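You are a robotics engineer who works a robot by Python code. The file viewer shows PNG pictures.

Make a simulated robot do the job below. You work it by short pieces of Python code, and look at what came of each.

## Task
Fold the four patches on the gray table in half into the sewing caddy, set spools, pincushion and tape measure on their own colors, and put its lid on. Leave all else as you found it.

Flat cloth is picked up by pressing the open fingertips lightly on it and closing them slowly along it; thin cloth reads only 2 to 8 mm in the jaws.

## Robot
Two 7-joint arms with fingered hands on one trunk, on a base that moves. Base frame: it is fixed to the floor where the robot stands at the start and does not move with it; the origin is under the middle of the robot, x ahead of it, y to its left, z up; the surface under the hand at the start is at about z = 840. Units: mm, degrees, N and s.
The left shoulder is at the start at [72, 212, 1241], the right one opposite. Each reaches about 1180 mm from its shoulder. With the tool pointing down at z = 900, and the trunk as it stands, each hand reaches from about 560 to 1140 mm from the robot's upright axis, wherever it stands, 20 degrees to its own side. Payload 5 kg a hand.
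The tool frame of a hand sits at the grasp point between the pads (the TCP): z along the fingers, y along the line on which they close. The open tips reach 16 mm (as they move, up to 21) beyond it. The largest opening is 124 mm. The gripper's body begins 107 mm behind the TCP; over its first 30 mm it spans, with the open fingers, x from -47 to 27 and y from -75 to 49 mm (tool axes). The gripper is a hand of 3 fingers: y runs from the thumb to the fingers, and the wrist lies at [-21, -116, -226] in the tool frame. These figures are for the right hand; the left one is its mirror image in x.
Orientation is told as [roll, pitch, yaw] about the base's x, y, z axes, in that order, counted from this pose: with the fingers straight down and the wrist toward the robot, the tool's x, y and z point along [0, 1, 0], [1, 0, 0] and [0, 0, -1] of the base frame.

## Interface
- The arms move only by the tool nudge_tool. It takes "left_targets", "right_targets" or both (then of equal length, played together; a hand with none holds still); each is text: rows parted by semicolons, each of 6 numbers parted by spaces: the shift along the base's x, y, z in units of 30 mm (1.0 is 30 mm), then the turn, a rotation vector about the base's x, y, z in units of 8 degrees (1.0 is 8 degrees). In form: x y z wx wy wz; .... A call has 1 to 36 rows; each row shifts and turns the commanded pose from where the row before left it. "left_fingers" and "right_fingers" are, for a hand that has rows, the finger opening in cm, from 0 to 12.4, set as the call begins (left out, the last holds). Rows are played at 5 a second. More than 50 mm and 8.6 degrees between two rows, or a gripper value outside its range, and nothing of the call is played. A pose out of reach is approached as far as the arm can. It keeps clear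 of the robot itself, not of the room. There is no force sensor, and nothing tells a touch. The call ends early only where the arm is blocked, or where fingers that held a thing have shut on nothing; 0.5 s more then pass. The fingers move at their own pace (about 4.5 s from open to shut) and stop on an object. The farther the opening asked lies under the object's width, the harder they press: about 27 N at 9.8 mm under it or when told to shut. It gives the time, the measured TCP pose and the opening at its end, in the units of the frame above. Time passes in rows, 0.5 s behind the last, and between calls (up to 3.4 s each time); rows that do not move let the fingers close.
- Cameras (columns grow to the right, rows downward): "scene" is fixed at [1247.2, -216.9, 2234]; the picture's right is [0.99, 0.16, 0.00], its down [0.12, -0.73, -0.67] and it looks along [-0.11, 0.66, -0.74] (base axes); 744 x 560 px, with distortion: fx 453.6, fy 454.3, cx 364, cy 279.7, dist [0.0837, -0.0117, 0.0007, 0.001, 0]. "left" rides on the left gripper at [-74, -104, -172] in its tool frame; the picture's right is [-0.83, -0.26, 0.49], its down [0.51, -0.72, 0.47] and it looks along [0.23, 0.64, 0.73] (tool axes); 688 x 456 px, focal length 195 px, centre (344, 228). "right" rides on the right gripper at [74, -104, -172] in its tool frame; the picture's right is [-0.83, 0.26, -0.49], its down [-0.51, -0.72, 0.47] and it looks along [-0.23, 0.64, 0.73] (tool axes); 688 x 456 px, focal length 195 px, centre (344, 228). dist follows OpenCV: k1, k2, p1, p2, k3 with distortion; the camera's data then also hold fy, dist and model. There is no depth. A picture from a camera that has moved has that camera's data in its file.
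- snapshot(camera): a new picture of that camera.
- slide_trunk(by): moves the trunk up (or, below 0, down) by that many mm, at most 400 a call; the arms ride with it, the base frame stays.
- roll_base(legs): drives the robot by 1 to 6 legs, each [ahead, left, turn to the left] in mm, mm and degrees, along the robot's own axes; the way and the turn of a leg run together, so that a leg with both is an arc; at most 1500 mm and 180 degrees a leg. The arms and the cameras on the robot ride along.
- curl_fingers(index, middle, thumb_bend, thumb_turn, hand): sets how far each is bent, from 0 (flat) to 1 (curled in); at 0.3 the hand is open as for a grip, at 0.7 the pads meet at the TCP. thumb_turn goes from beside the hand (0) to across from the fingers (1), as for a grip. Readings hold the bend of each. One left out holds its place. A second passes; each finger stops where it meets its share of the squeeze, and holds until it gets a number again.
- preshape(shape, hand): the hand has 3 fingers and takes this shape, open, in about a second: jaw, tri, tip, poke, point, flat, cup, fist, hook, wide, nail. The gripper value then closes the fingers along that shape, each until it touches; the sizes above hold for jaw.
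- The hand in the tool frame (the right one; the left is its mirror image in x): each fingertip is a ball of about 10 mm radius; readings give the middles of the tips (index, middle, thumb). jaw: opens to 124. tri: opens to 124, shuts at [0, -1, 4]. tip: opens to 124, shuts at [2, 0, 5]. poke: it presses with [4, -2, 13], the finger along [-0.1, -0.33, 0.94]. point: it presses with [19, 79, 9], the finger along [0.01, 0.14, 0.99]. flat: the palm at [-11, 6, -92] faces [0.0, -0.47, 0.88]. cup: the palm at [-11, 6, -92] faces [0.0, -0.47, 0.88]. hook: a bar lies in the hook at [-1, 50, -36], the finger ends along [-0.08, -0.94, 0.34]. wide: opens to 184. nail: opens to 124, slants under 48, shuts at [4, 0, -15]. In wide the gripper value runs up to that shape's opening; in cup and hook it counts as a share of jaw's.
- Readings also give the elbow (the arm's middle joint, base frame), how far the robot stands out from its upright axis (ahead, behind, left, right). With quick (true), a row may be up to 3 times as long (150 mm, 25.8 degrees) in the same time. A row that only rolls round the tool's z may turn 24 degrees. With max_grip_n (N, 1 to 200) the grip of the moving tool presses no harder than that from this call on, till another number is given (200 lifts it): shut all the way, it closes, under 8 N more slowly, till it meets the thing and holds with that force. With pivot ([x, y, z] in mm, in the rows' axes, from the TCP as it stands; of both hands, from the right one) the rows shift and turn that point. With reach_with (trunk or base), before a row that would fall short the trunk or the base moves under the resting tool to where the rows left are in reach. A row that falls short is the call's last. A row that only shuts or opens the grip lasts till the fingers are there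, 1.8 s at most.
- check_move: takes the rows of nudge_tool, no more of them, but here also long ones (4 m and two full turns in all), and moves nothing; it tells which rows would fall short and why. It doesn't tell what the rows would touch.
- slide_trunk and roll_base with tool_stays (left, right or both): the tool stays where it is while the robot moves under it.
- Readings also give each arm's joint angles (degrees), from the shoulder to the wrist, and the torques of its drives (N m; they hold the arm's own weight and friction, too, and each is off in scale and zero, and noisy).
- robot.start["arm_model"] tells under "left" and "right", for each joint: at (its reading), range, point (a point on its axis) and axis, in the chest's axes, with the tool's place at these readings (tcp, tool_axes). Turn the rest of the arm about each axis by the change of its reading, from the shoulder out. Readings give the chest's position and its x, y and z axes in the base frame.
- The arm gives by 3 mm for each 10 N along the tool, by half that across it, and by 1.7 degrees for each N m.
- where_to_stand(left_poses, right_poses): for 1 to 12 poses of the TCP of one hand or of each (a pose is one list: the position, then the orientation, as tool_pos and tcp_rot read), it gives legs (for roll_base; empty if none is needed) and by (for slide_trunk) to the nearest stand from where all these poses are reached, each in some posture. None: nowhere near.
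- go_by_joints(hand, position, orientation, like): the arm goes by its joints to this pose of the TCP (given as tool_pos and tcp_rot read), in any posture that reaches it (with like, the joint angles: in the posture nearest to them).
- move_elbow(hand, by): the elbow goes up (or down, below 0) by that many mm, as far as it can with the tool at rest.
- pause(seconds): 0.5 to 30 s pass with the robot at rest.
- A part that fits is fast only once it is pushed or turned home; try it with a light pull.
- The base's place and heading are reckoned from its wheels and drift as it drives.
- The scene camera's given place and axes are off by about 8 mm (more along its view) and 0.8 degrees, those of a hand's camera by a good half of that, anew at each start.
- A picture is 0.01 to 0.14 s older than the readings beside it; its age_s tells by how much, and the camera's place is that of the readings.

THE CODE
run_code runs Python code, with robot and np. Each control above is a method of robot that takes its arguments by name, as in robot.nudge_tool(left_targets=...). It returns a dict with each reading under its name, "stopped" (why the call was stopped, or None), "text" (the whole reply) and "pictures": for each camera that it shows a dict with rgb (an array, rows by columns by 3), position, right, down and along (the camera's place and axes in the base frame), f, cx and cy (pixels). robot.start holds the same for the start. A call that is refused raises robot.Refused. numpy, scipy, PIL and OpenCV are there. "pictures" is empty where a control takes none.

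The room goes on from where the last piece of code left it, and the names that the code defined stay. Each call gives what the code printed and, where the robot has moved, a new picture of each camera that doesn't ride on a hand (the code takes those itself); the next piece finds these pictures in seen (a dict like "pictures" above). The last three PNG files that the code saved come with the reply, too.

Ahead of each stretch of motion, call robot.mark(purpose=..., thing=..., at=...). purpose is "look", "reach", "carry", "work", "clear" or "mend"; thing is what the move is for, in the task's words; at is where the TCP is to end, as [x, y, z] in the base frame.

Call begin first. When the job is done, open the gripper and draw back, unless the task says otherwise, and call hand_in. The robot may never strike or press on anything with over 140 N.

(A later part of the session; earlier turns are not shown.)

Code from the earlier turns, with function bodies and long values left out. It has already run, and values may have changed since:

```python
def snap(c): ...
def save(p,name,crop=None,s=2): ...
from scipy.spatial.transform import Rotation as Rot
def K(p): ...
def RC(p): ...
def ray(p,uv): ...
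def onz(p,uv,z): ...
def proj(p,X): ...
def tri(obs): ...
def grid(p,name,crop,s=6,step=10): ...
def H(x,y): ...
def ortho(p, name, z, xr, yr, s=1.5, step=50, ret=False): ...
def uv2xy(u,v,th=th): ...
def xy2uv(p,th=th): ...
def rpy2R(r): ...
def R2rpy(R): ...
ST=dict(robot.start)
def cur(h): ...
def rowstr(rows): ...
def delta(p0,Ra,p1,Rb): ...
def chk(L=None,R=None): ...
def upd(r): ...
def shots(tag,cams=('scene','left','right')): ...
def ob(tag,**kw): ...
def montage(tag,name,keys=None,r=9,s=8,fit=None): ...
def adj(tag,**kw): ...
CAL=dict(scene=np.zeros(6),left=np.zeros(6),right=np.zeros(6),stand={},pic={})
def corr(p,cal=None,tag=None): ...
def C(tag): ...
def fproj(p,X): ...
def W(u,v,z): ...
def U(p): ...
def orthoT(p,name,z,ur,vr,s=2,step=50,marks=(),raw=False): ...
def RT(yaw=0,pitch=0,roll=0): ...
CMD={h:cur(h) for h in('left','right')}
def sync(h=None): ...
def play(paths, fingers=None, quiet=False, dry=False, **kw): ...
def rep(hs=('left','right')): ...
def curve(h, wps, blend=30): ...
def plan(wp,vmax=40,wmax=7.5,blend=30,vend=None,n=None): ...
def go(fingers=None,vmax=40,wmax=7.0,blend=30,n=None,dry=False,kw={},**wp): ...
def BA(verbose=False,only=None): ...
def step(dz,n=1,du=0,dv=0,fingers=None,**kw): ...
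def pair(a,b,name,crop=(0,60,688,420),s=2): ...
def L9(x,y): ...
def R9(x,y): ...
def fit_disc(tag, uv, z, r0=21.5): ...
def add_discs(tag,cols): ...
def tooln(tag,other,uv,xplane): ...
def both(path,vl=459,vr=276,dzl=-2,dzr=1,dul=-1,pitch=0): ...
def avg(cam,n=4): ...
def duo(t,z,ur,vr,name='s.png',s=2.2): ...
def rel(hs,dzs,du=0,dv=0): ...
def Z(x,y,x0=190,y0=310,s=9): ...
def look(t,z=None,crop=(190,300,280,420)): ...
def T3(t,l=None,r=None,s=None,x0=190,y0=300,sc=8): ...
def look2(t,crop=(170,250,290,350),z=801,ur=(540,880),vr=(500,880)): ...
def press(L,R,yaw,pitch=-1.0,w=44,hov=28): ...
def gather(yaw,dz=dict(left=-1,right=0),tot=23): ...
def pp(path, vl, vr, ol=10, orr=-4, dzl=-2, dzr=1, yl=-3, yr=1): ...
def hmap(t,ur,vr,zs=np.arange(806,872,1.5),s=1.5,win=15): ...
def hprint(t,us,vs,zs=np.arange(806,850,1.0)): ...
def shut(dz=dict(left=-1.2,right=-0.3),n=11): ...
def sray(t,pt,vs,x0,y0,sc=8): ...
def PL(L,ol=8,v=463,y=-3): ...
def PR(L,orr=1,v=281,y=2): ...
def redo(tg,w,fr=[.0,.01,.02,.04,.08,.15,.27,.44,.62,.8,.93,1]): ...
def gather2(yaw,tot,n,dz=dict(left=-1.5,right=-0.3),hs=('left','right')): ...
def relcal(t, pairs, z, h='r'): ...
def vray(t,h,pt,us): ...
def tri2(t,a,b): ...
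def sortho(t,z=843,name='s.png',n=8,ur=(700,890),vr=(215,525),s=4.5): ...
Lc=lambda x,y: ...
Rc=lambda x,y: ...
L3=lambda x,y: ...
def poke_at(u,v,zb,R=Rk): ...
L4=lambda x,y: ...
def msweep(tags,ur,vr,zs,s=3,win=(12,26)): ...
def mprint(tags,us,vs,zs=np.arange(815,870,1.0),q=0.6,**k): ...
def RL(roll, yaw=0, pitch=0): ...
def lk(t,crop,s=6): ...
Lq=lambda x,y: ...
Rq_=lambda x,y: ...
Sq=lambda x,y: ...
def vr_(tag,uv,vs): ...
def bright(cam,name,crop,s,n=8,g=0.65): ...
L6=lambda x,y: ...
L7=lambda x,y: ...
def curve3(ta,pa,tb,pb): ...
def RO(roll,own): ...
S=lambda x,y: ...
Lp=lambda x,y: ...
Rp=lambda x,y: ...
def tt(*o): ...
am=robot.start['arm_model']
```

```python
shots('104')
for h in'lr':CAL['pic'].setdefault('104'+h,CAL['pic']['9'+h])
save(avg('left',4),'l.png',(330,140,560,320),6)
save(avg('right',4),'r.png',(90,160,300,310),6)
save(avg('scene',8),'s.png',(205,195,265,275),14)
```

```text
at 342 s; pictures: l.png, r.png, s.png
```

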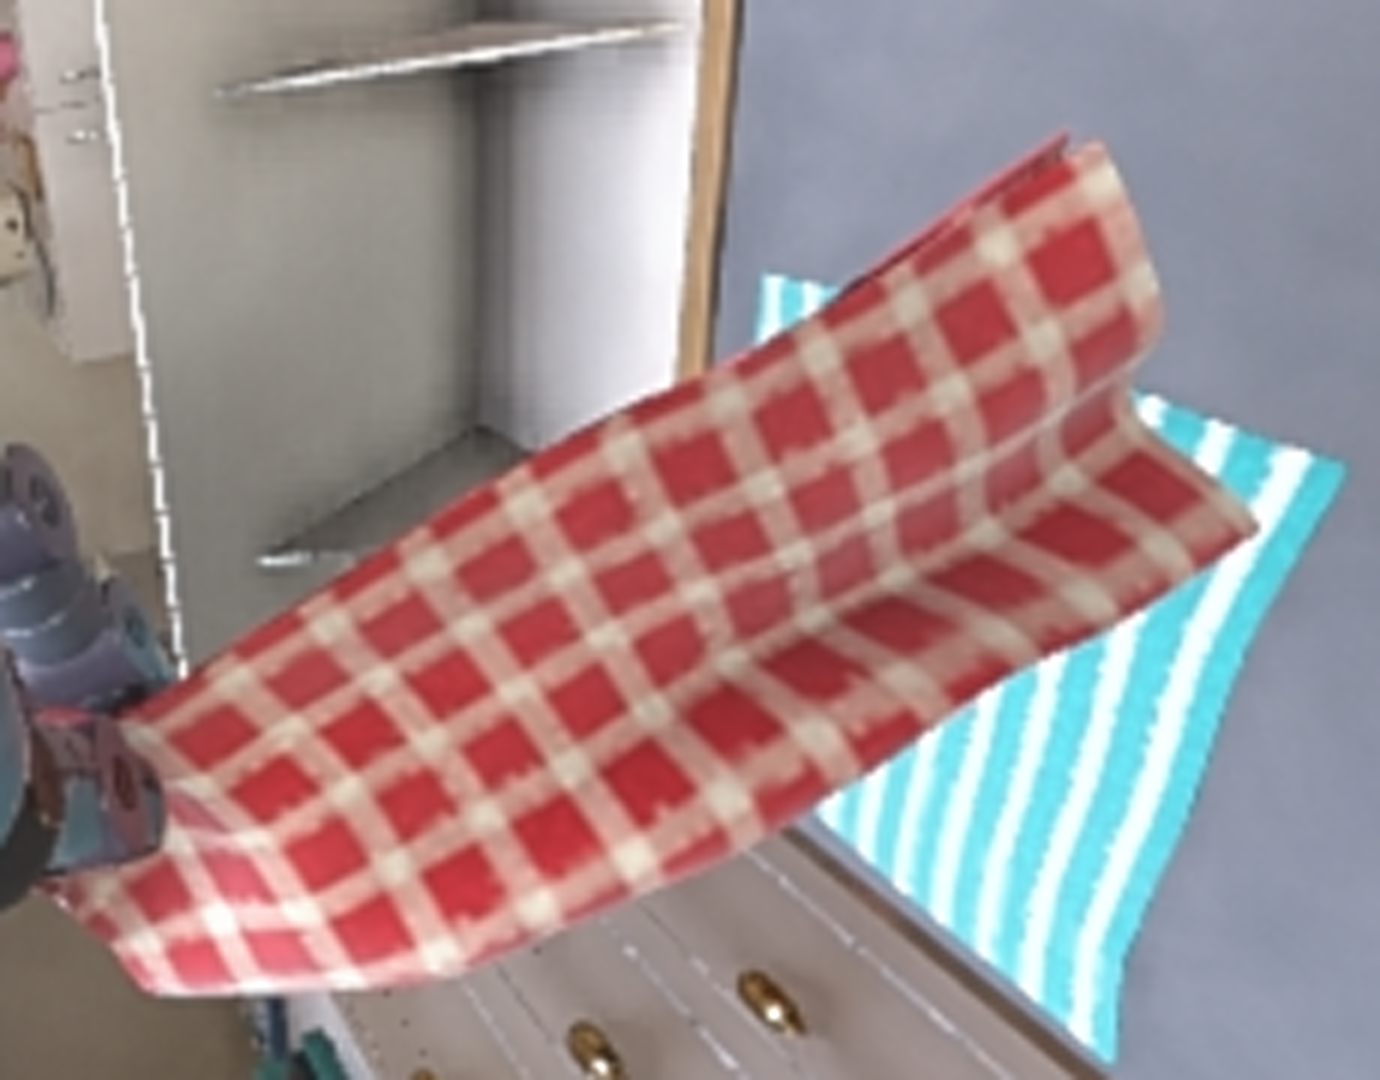

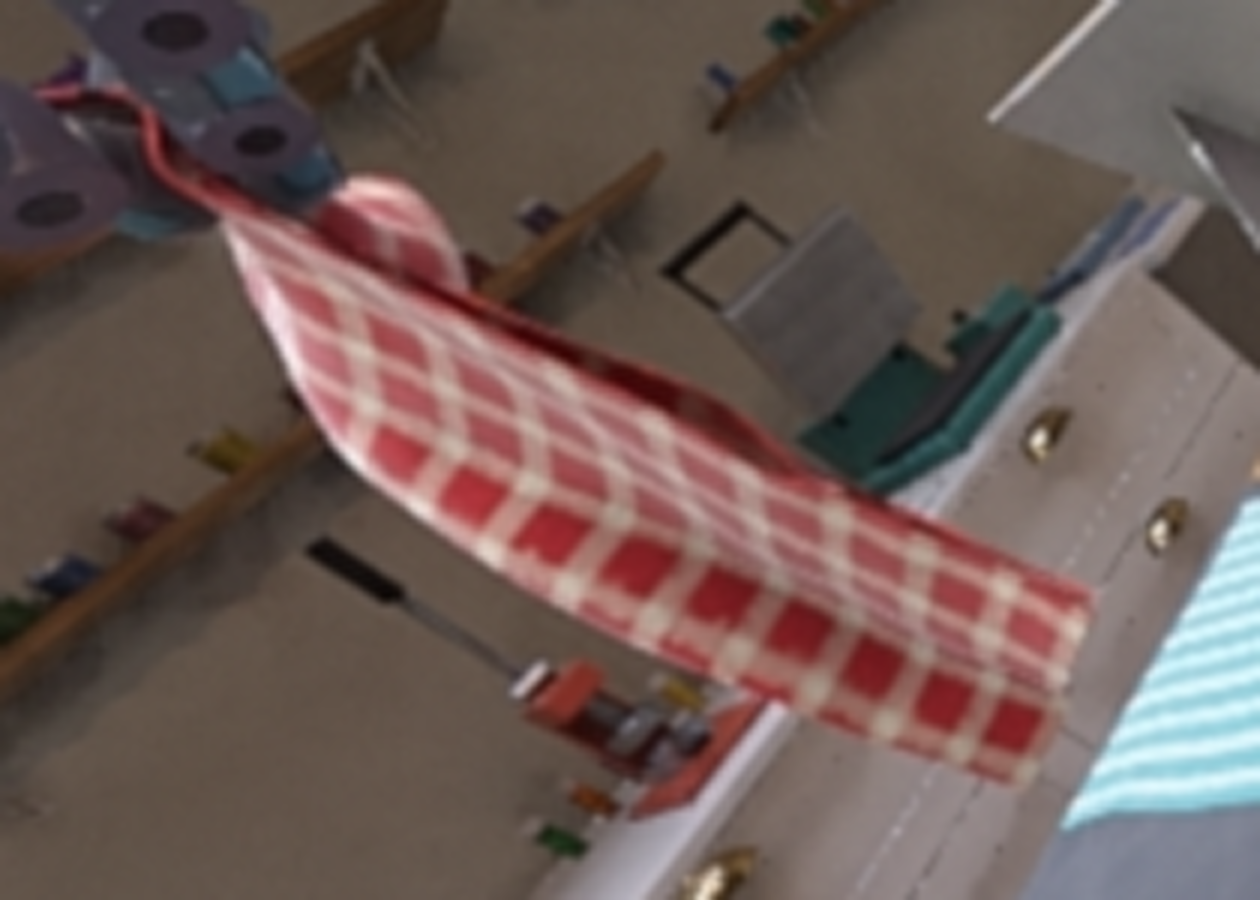

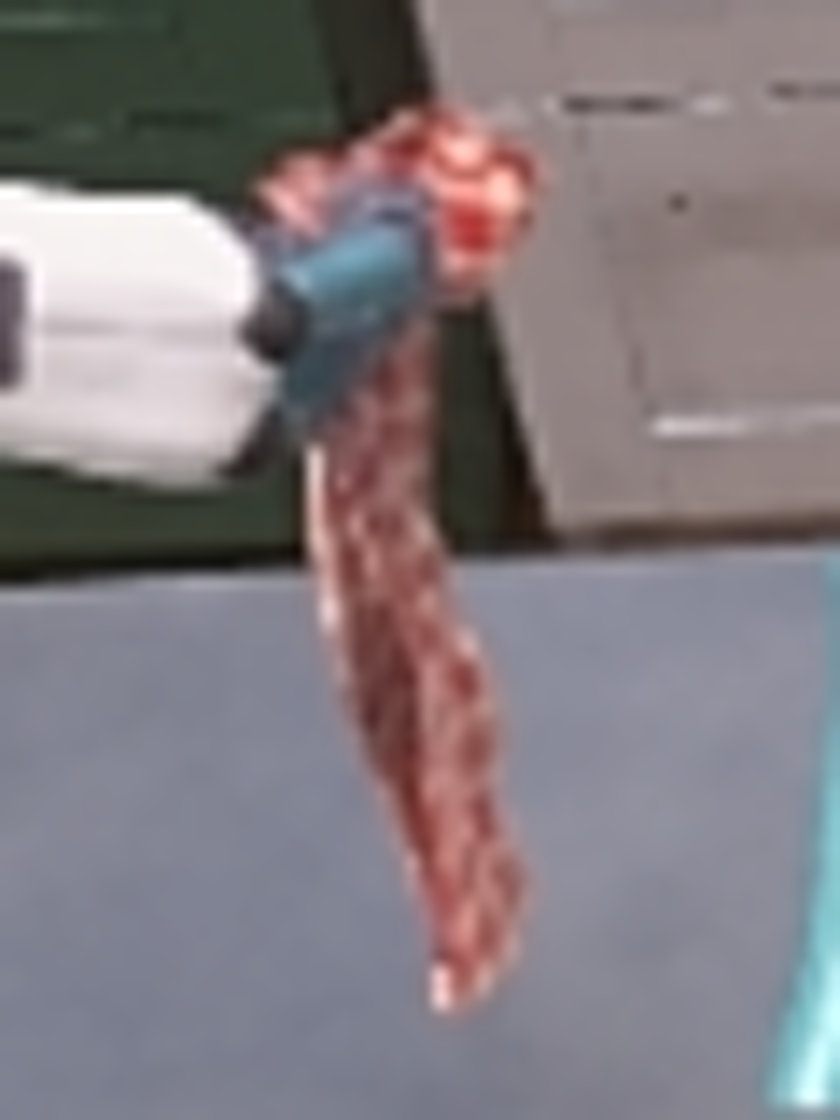

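```python
S=lambda x,y:(C('104s'),Z(x,y,205,195,14))
Lp=lambda x,y:(C('104l'),Z(x,y,330,140,6))
Rp=lambda x,y:(C('104r'),Z(x,y,90,160,6))
print('cornerA');tt(Lp(1103,142),Rp(1097,592));tt(Lp(1103,142),Rp(1097,592),S(440,1010));tt(Lp(1103,142),S(440,1010));tt(Rp(1097,592),S(440,1010))
print('cornerB');tt(Lp(1065,132),Rp(1085,583));tt(Lp(1065,132),S(485,990))
print('edge row1')
for l,r in [((995,250),(1005,582)),((908,303),(922,552)),((820,358),(838,515)),((725,408),(748,475)),((625,452),(655,428)),((525,508),(555,380))]:tt(Lp(*l),Rp(*r))
print('row2')
for l,r in [((1140,285),(1068,650)),((1042,340),(990,640)),((950,393),(912,610))]:tt(Lp(*l),Rp(*r))
print('fold end');tt(Lp(1257,528),Rp(1015,785));tt(Lp(1130,405),Rp(1055,700))
```

```text
cornerA
[783.1 711.6 979.5] [[-1.2, -0.1], [-0.0, 0.7]]
[784.5 711.2 977.4] [[-0.7, -1.0], [1.8, 0.7], [-0.3, -0.7]]
[785.4 712.  973.9] [[1.1, -0.8], [0.1, -0.3]]
[784.6 708.5 979. ] [[1.9, -0.4], [-0.5, -0.5]]
cornerB
[783.6 709.3 984.6] [[0.8, 0.1], [-0.0, -0.5]]
[795.6 713.9 974.1] [[-2.5, 1.8], [-0.3, 0.6]]
edge row1
[781.3 727.  995.8] [[1.8, 0.3], [-0.0, -1.1]]
[ 778.7  732.3 1014.1] [[2.3, 0.4], [-0.0, -1.5]]
[ 777.1  737.9 1032.2] [[1.9, 0.4], [-0.1, -1.3]]
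[ 775.2  742.3 1051.1] [[2.0, 0.5], [-0.1, -1.4]]
[ 773.9  745.4 1070.4] [[2.0, 0.6], [-0.2, -1.5]]
[ 772.6  750.4 1089.5] [[1.6, 0.5], [-0.3, -1.3]]
row2
[778.5 737.2 969.7] [[-0.7, -0.1], [-0.0, 0.4]]
[775.3 743.6 987.3] [[3.2, 0.5], [0.0, -1.9]]
[ 773.7  749.2 1005.6] [[3.9, 0.7], [-0.0, -2.4]]
fold end
[760.7 783.5 948.4] [[2.6, 0.5], [0.1, -1.4]]
[778.8 763.1 958.8] [[3.4, 0.6], [0.1, -1.9]]
at 342 s; pictures: none, as the robot has not moved
```

```python
robot.mark(purpose='reach',thing='red patch',at=W(781,729,997).tolist())
Rr=RL(70,6)
go(right=[(W(786,670,1012),Rr),(W(781,729,997),Rr)],fingers=dict(right=50),vmax=30)
lk('105',(160,170,290,330),7)
save(avg('right',4),'r.png',(250,150,450,330),6)
print(U(C('105l')['position']),U(C('105r')['position']))
```

```text
right t 344.6 uvz [780.8 729.9 997.4] err [-0.2  0.9  0.4] rot [-0.1  0.1  0.2] w 49.0 tips [[8.3, 34.9, 5.2], [-15.8, 35.1, 5.2], [0.3, -36.6, 3.8]] tipz [1003.3  980.7  996.4] 
   tq [41.81, -0.88, 17.68, -0.18, -0.19, 1.76, -0.15] q [110.9, 41.7, -103.9, 98.0, 115.0, 1.4, 45.4]
[ 616.9  661.8 1187.3] [ 693.3  589.7 1121.8]
at 345 s; pictures: scene, l.png, r.png
```

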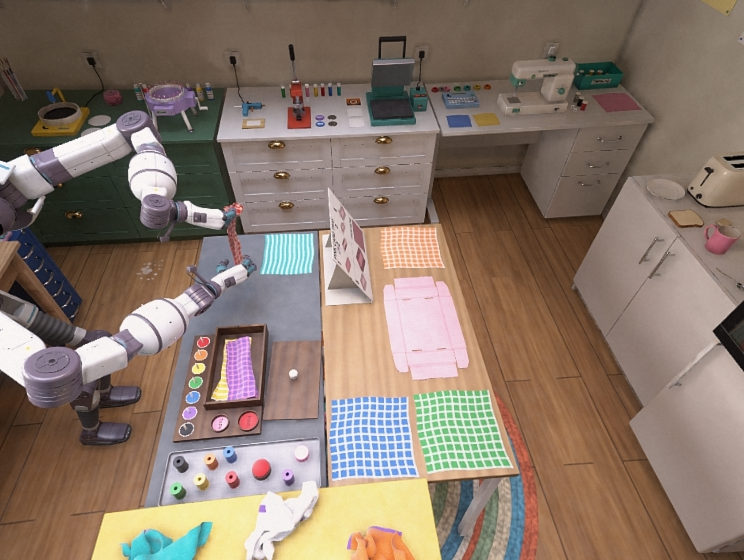

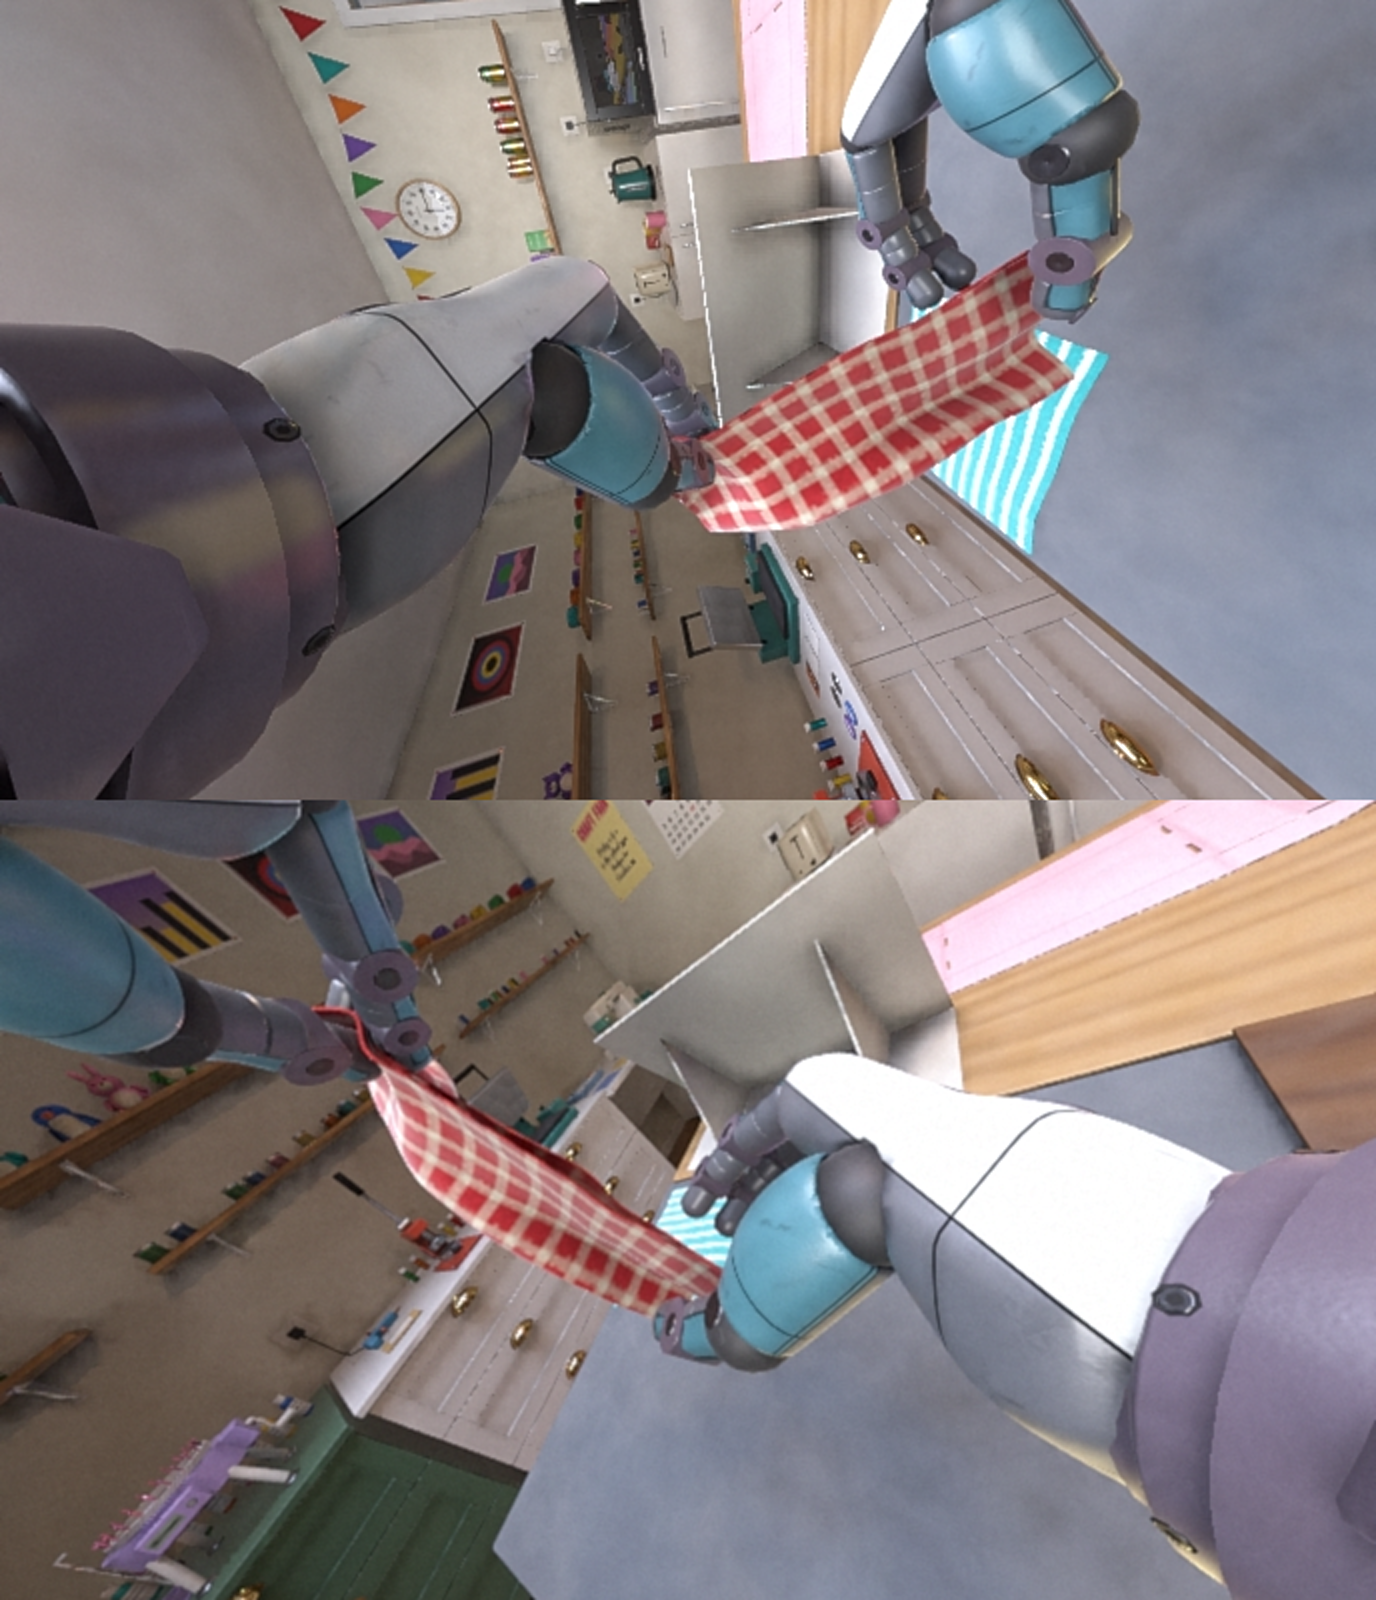

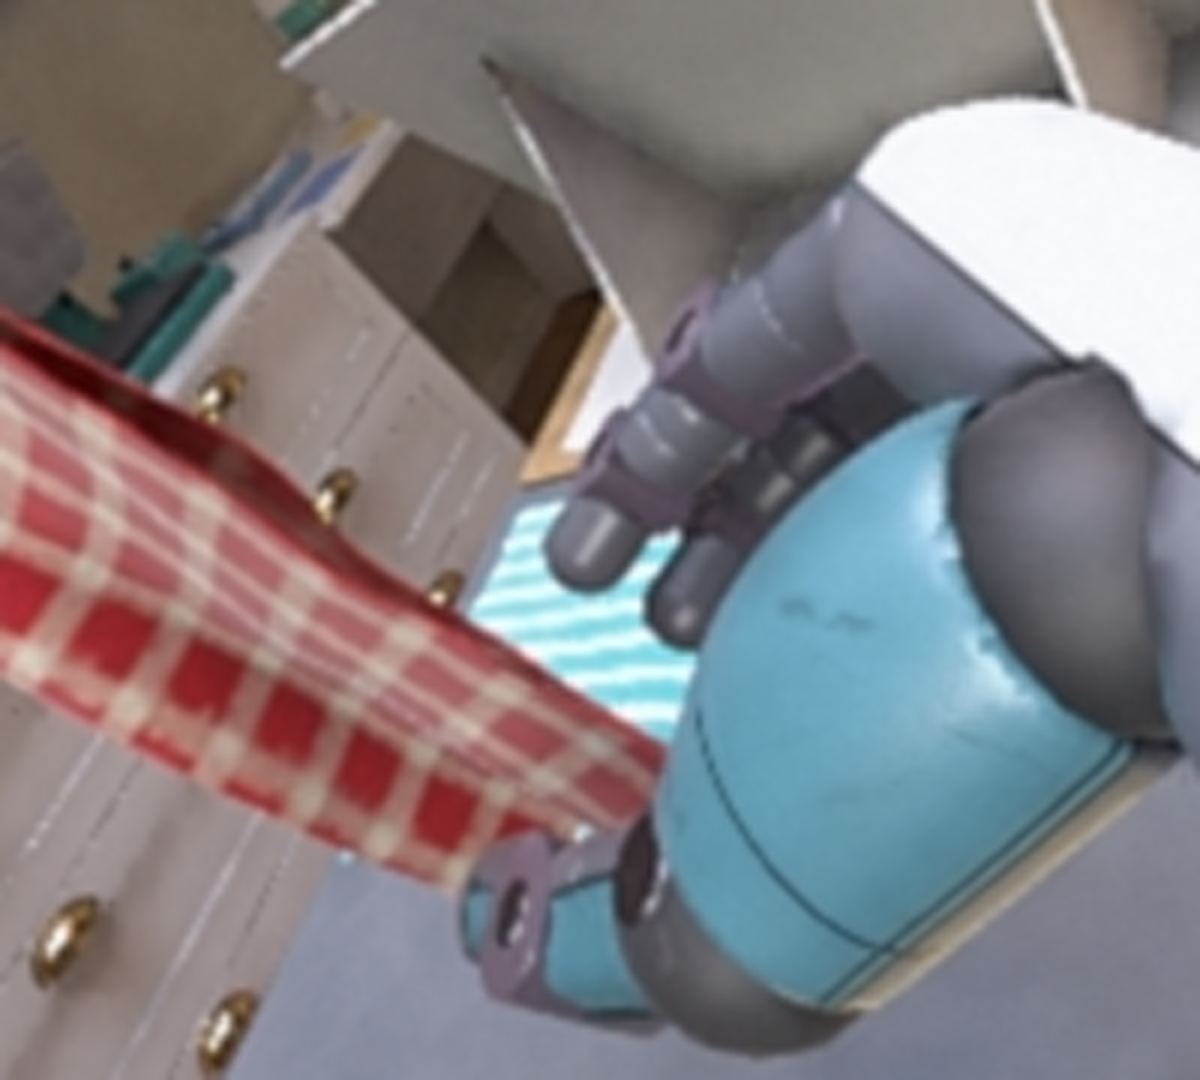

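```python
p,R=cur('right')
Rq=lambda x,y:(C('105r'),Z(x,y,250,150,6))
for l,r,r2 in [((995,250),(1005,582),(590,745)),((908,303),(922,552),(500,695)),((820,358),(838,515),(405,645)),((725,408),(748,475),(305,585))]:
    X,e=tri([Lp(*l),Rq(*r2)]);X2,e2=tri([Rp(*r),Rq(*r2)]);print(np.round(R.T@(X-p),1),np.round(e,1).tolist(),np.round(R.T@(X2-p),1))
tips=p+np.array(ST['right_fingertips'])@R.T
print(np.round((proj(C('105l'),tips)-[0,40])*2))
```

```text
[  5.8 -11.3  -9. ] [[4.2, -0.7], [-1.1, -3.3]] [-3.1 -1.5  5.2]
[ 22.9 -11.5  -9.3] [[4.0, -0.5], [-1.0, -3.2]] [16.2 -3.   4.3]
[ 40.1 -11.9  -9.3] [[4.0, -0.3], [-1.0, -3.4]] [35.3 -4.6  2.2]
[ 57.9 -12.1 -10.8] [[3.9, -0.1], [-1.0, -3.5]] [54.7 -5.9 -0.5]
[[ 929.  299.]
 [ 962.  278.]
 [1071.  305.]]
at 345 s; pictures: none, as the robot has not moved
```

```python
robot.mark(purpose='work',thing='red patch',at=W(779,732,996).tolist())
p0=CMD['right'][0]
play({'right':[(p0+W(-2,3,-1)*min(1,(i+1)/4),Rr) for i in range(10)]},dict(right=0))
lk('106',(160,170,290,330),7)
```

```text
right t 349.0 uvz [779.1 732.5 996.8] err [0.1 0.5 0.8] rot [-0.1  0.1  0.2] w 0.0 tips [[10.1, 5.6, 6.1], [-15.6, 2.2, 3.3], [0.3, -10.6, 3.9]] tipz [1004.2  981.   995.8] 
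   tq [40.43, -0.46, 16.76, 0.28, -0.19, 1.29, -0.21] q [111.8, 41.4, -105.3, 98.3, 115.5, 2.3, 45.6]
at 349 s; pictures: scene, l.png, r.png
```

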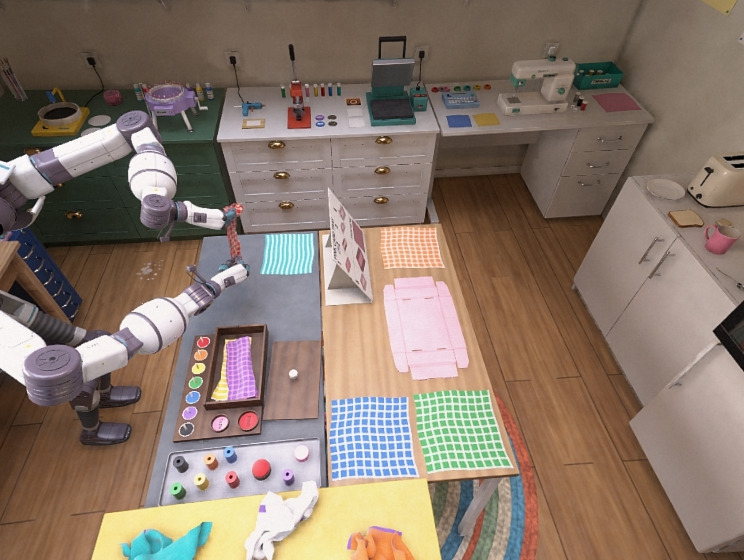

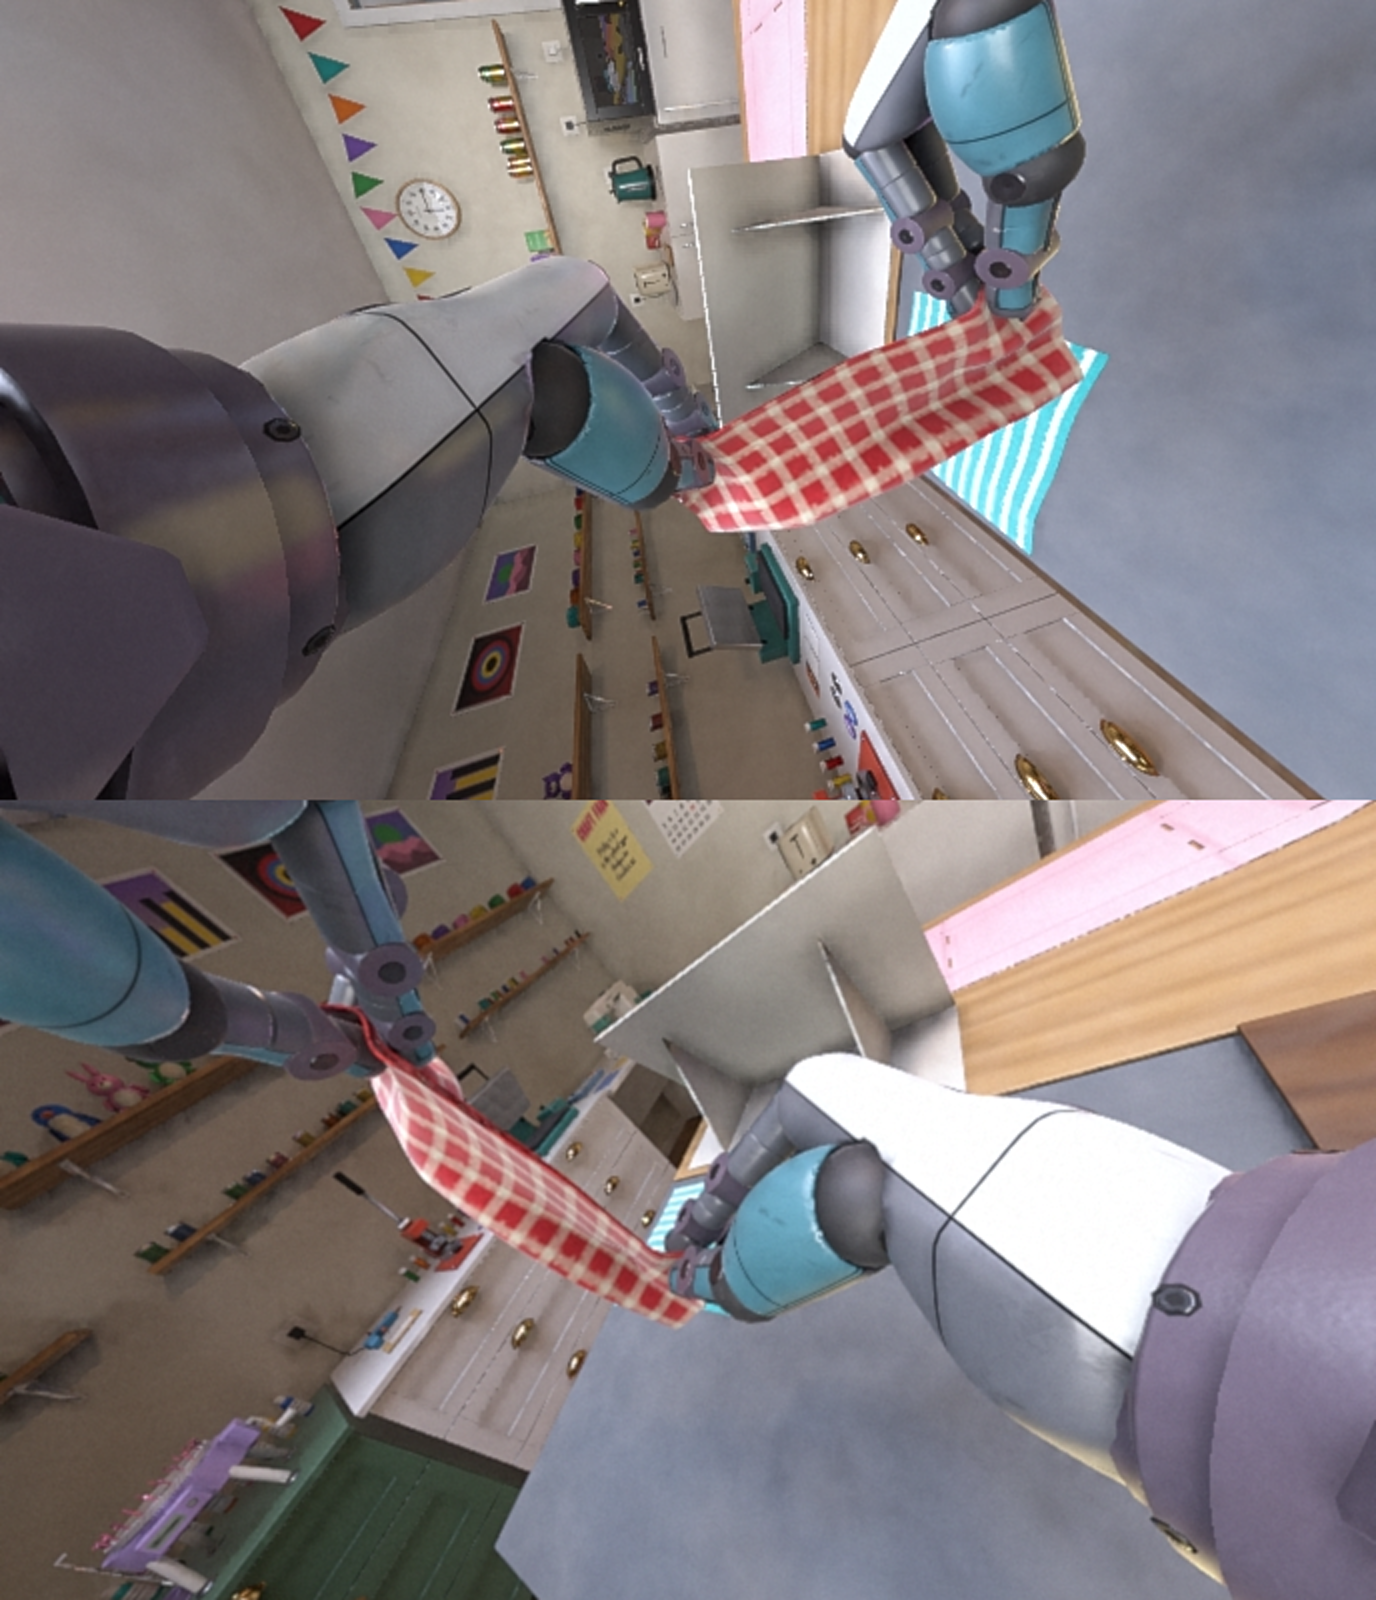

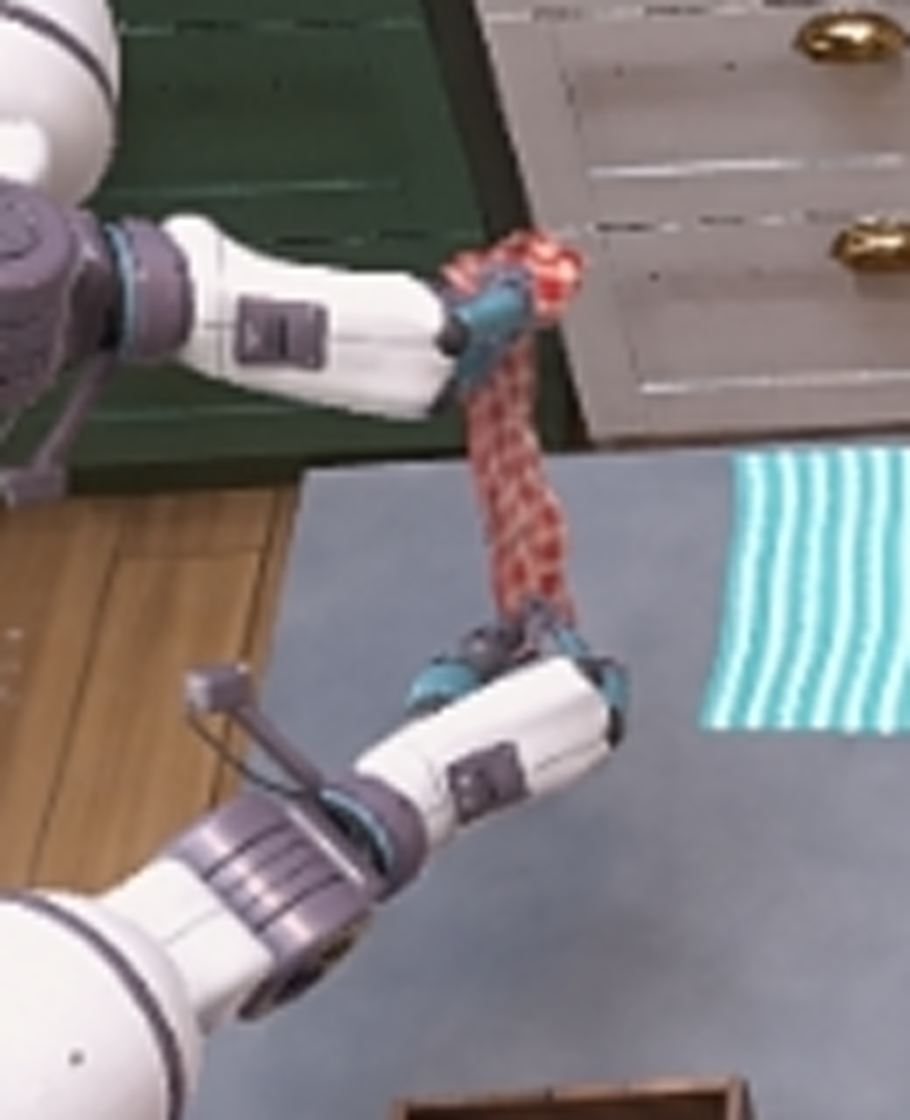

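```python
bright('left','l.png',(440,130,560,250),9)
bright('right','r.png',(290,220,390,320),10)
```

```text
at 349 s; pictures: l.png, r.png
```

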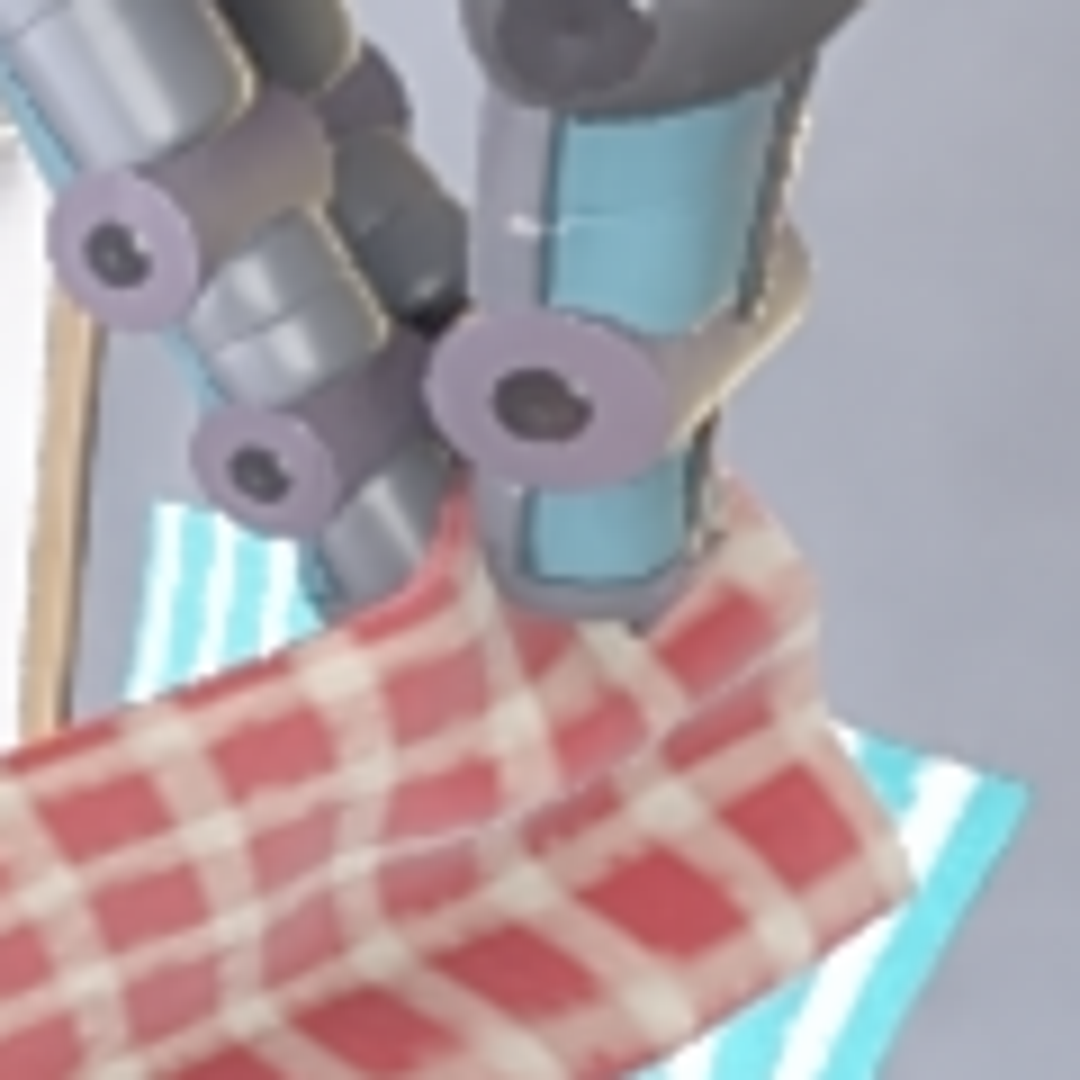

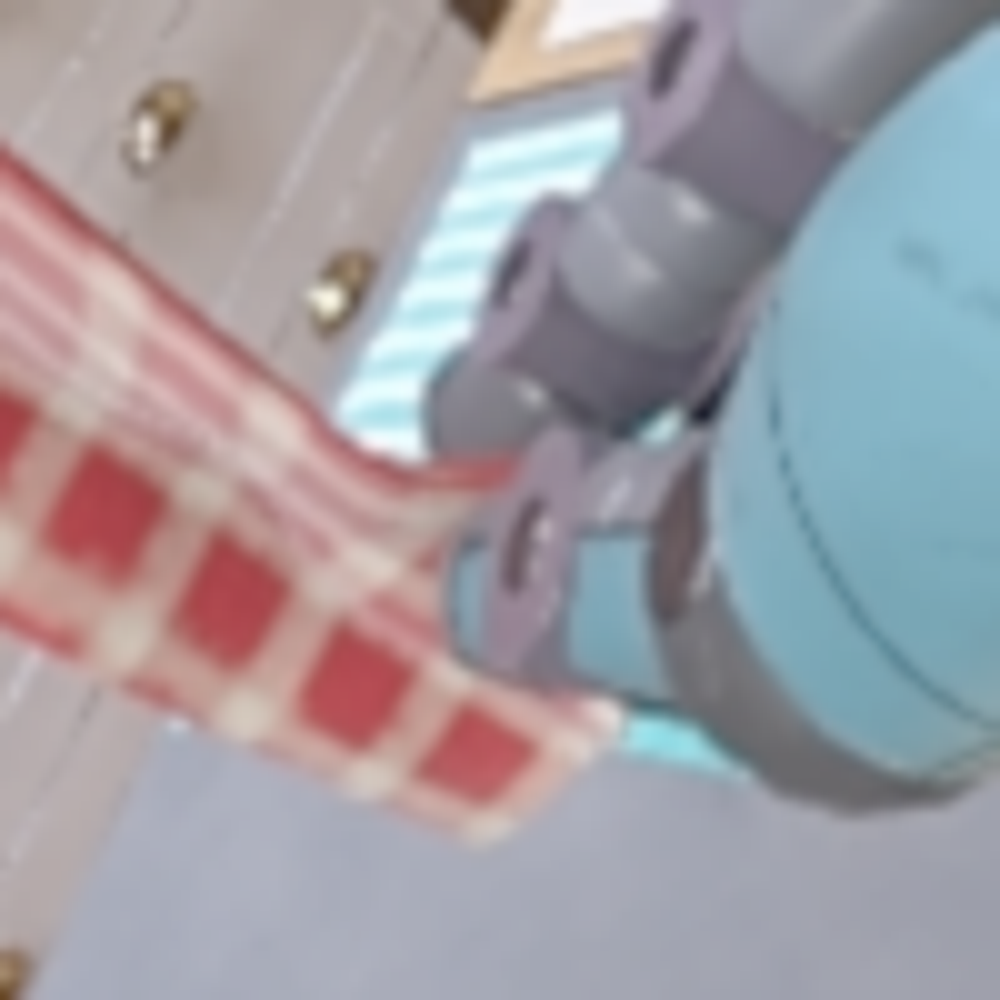

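```python
from scipy.spatial.transform import Slerp
def pairpath(mids,dv,RLf,RRf,n,lag=0.0):
    pl,Rl=CMD['left'];pr,Rr_=CMD['right']
    m0=(pl+pr)/2;d0=pl-pr;L0=np.linalg.norm(d0);d1=W(0,dv,0)
    ax=np.cross(d0,d1);an=np.arctan2(np.linalg.norm(ax),d0@d1);ax/=np.linalg.norm(ax)
    sl=Slerp([0,1],Rot.from_matrix([Rl,RLf]));sr=Slerp([0,1],Rot.from_matrix([Rr_,RRf]))
    k=np.arange(n)+.5;w=np.minimum(1,np.minimum(k/1.6,(n-k)/2.5));t=np.cumsum(w)/w.sum()
    P=[m0]+[W(*m) for m in mids];out={'left':[],'right':[]}
    for x in t:
        Q=[p.copy() for p in P]
        while len(Q)>1:Q=[Q[i]*(1-x)+Q[i+1]*x for i in range(len(Q)-1)]
        s=np.clip((x-lag)/(0.9-lag),0,1);s=0.5*s+0.5*s*s*(3-2*s)
        d=Rot.from_rotvec(ax*an*s).apply(d0)/L0*(L0+(dv-L0)*s)
        out['left'].append((Q[0]+d/2,sl(s).as_matrix()));out['right'].append((Q[0]-d/2,sr(s).as_matrix()))
    return out
pth=pairpath([(785,620,1085),(760,400,1070),(752,372,985)],179,RT(),RT(),20,lag=0.08)
for (a,Ra),(b,Rb) in list(zip(pth['left'],pth['right']))[::2]:
    ca=a+Ra@[-74,-104,-172];cb=b+Rb@[74,-104,-172];print(np.round(U(a)),np.round(U(b)),round(np.linalg.norm(ca-cb)))
print(play(pth,dry=True))
```

```text
[ 790.  783. 1165.] [779. 725. 996.] 121
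[ 789.  737. 1164.] [778. 673. 998.] 119
[ 786.  695. 1158.] [ 776.  608. 1002.] 110
[ 782.  654. 1145.] [ 773.  541. 1007.] 97
[ 777.  613. 1126.] [ 770.  475. 1013.] 81
[ 771.  574. 1101.] [ 766.  414. 1019.] 65
[ 765.  536. 1071.] [ 762.  363. 1022.] 50
[ 760.  502. 1040.] [ 758.  324. 1020.] 39
[ 755.  475. 1008.] [ 755.  296. 1008.] 31
[752. 463. 988.] [752. 284. 988.] 31
every row is in reach
at 349 s; pictures: scene
```

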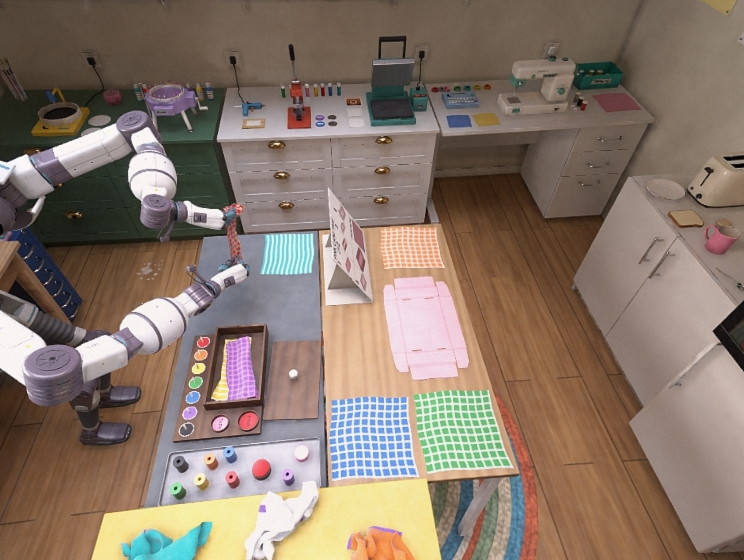

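```python
pth=pairpath([(785,620,1085),(762,390,1070),(756,364,980)],179,RT(),RT(),20,lag=0.08)
c=play(pth,dry=True);print(c)
if 'every row' in c:
    robot.mark(purpose='carry',thing='red patch',at=W(756,453,980).tolist())
    play(pth)
    lk('107',(180,250,290,420),7)
```

```text
every row is in reach
left t 353.6 uvz [757.3 453.2 979.3] err [ 1.3 -0.3 -0.7] rot [-0.   0.2 -0.2] w 0.0 tips [[-11.3, 4.9, 6.6], [16.6, 2.3, 5.0], [-0.5, -9.8, 3.9]] tipz [972.7 974.3 975.4] 
   tq [45.97, -3.25, 12.74, 6.3, -1.08, 0.03, 0.19] q [103.3, 6.5, -77.3, 88.6, 39.8, -91.7, 74.8]
right t 353.6 uvz [755.7 275.2 979.9] err [-0.3  0.7 -0.1] rot [0.3 0.2 0.3] w 0.0 tips [[8.9, 4.4, 5.9], [-15.6, 2.2, 3.3], [0.3, -10.3, 4.4]] tipz [974.  976.5 975.5] 
   tq [32.03, -11.87, 18.1, -2.36, -0.76, 0.93, 0.04] q [136.7, 66.8, -119.0, 105.5, 67.1, -49.7, 49.0]
at 354 s; pictures: scene, l.png, r.png
```

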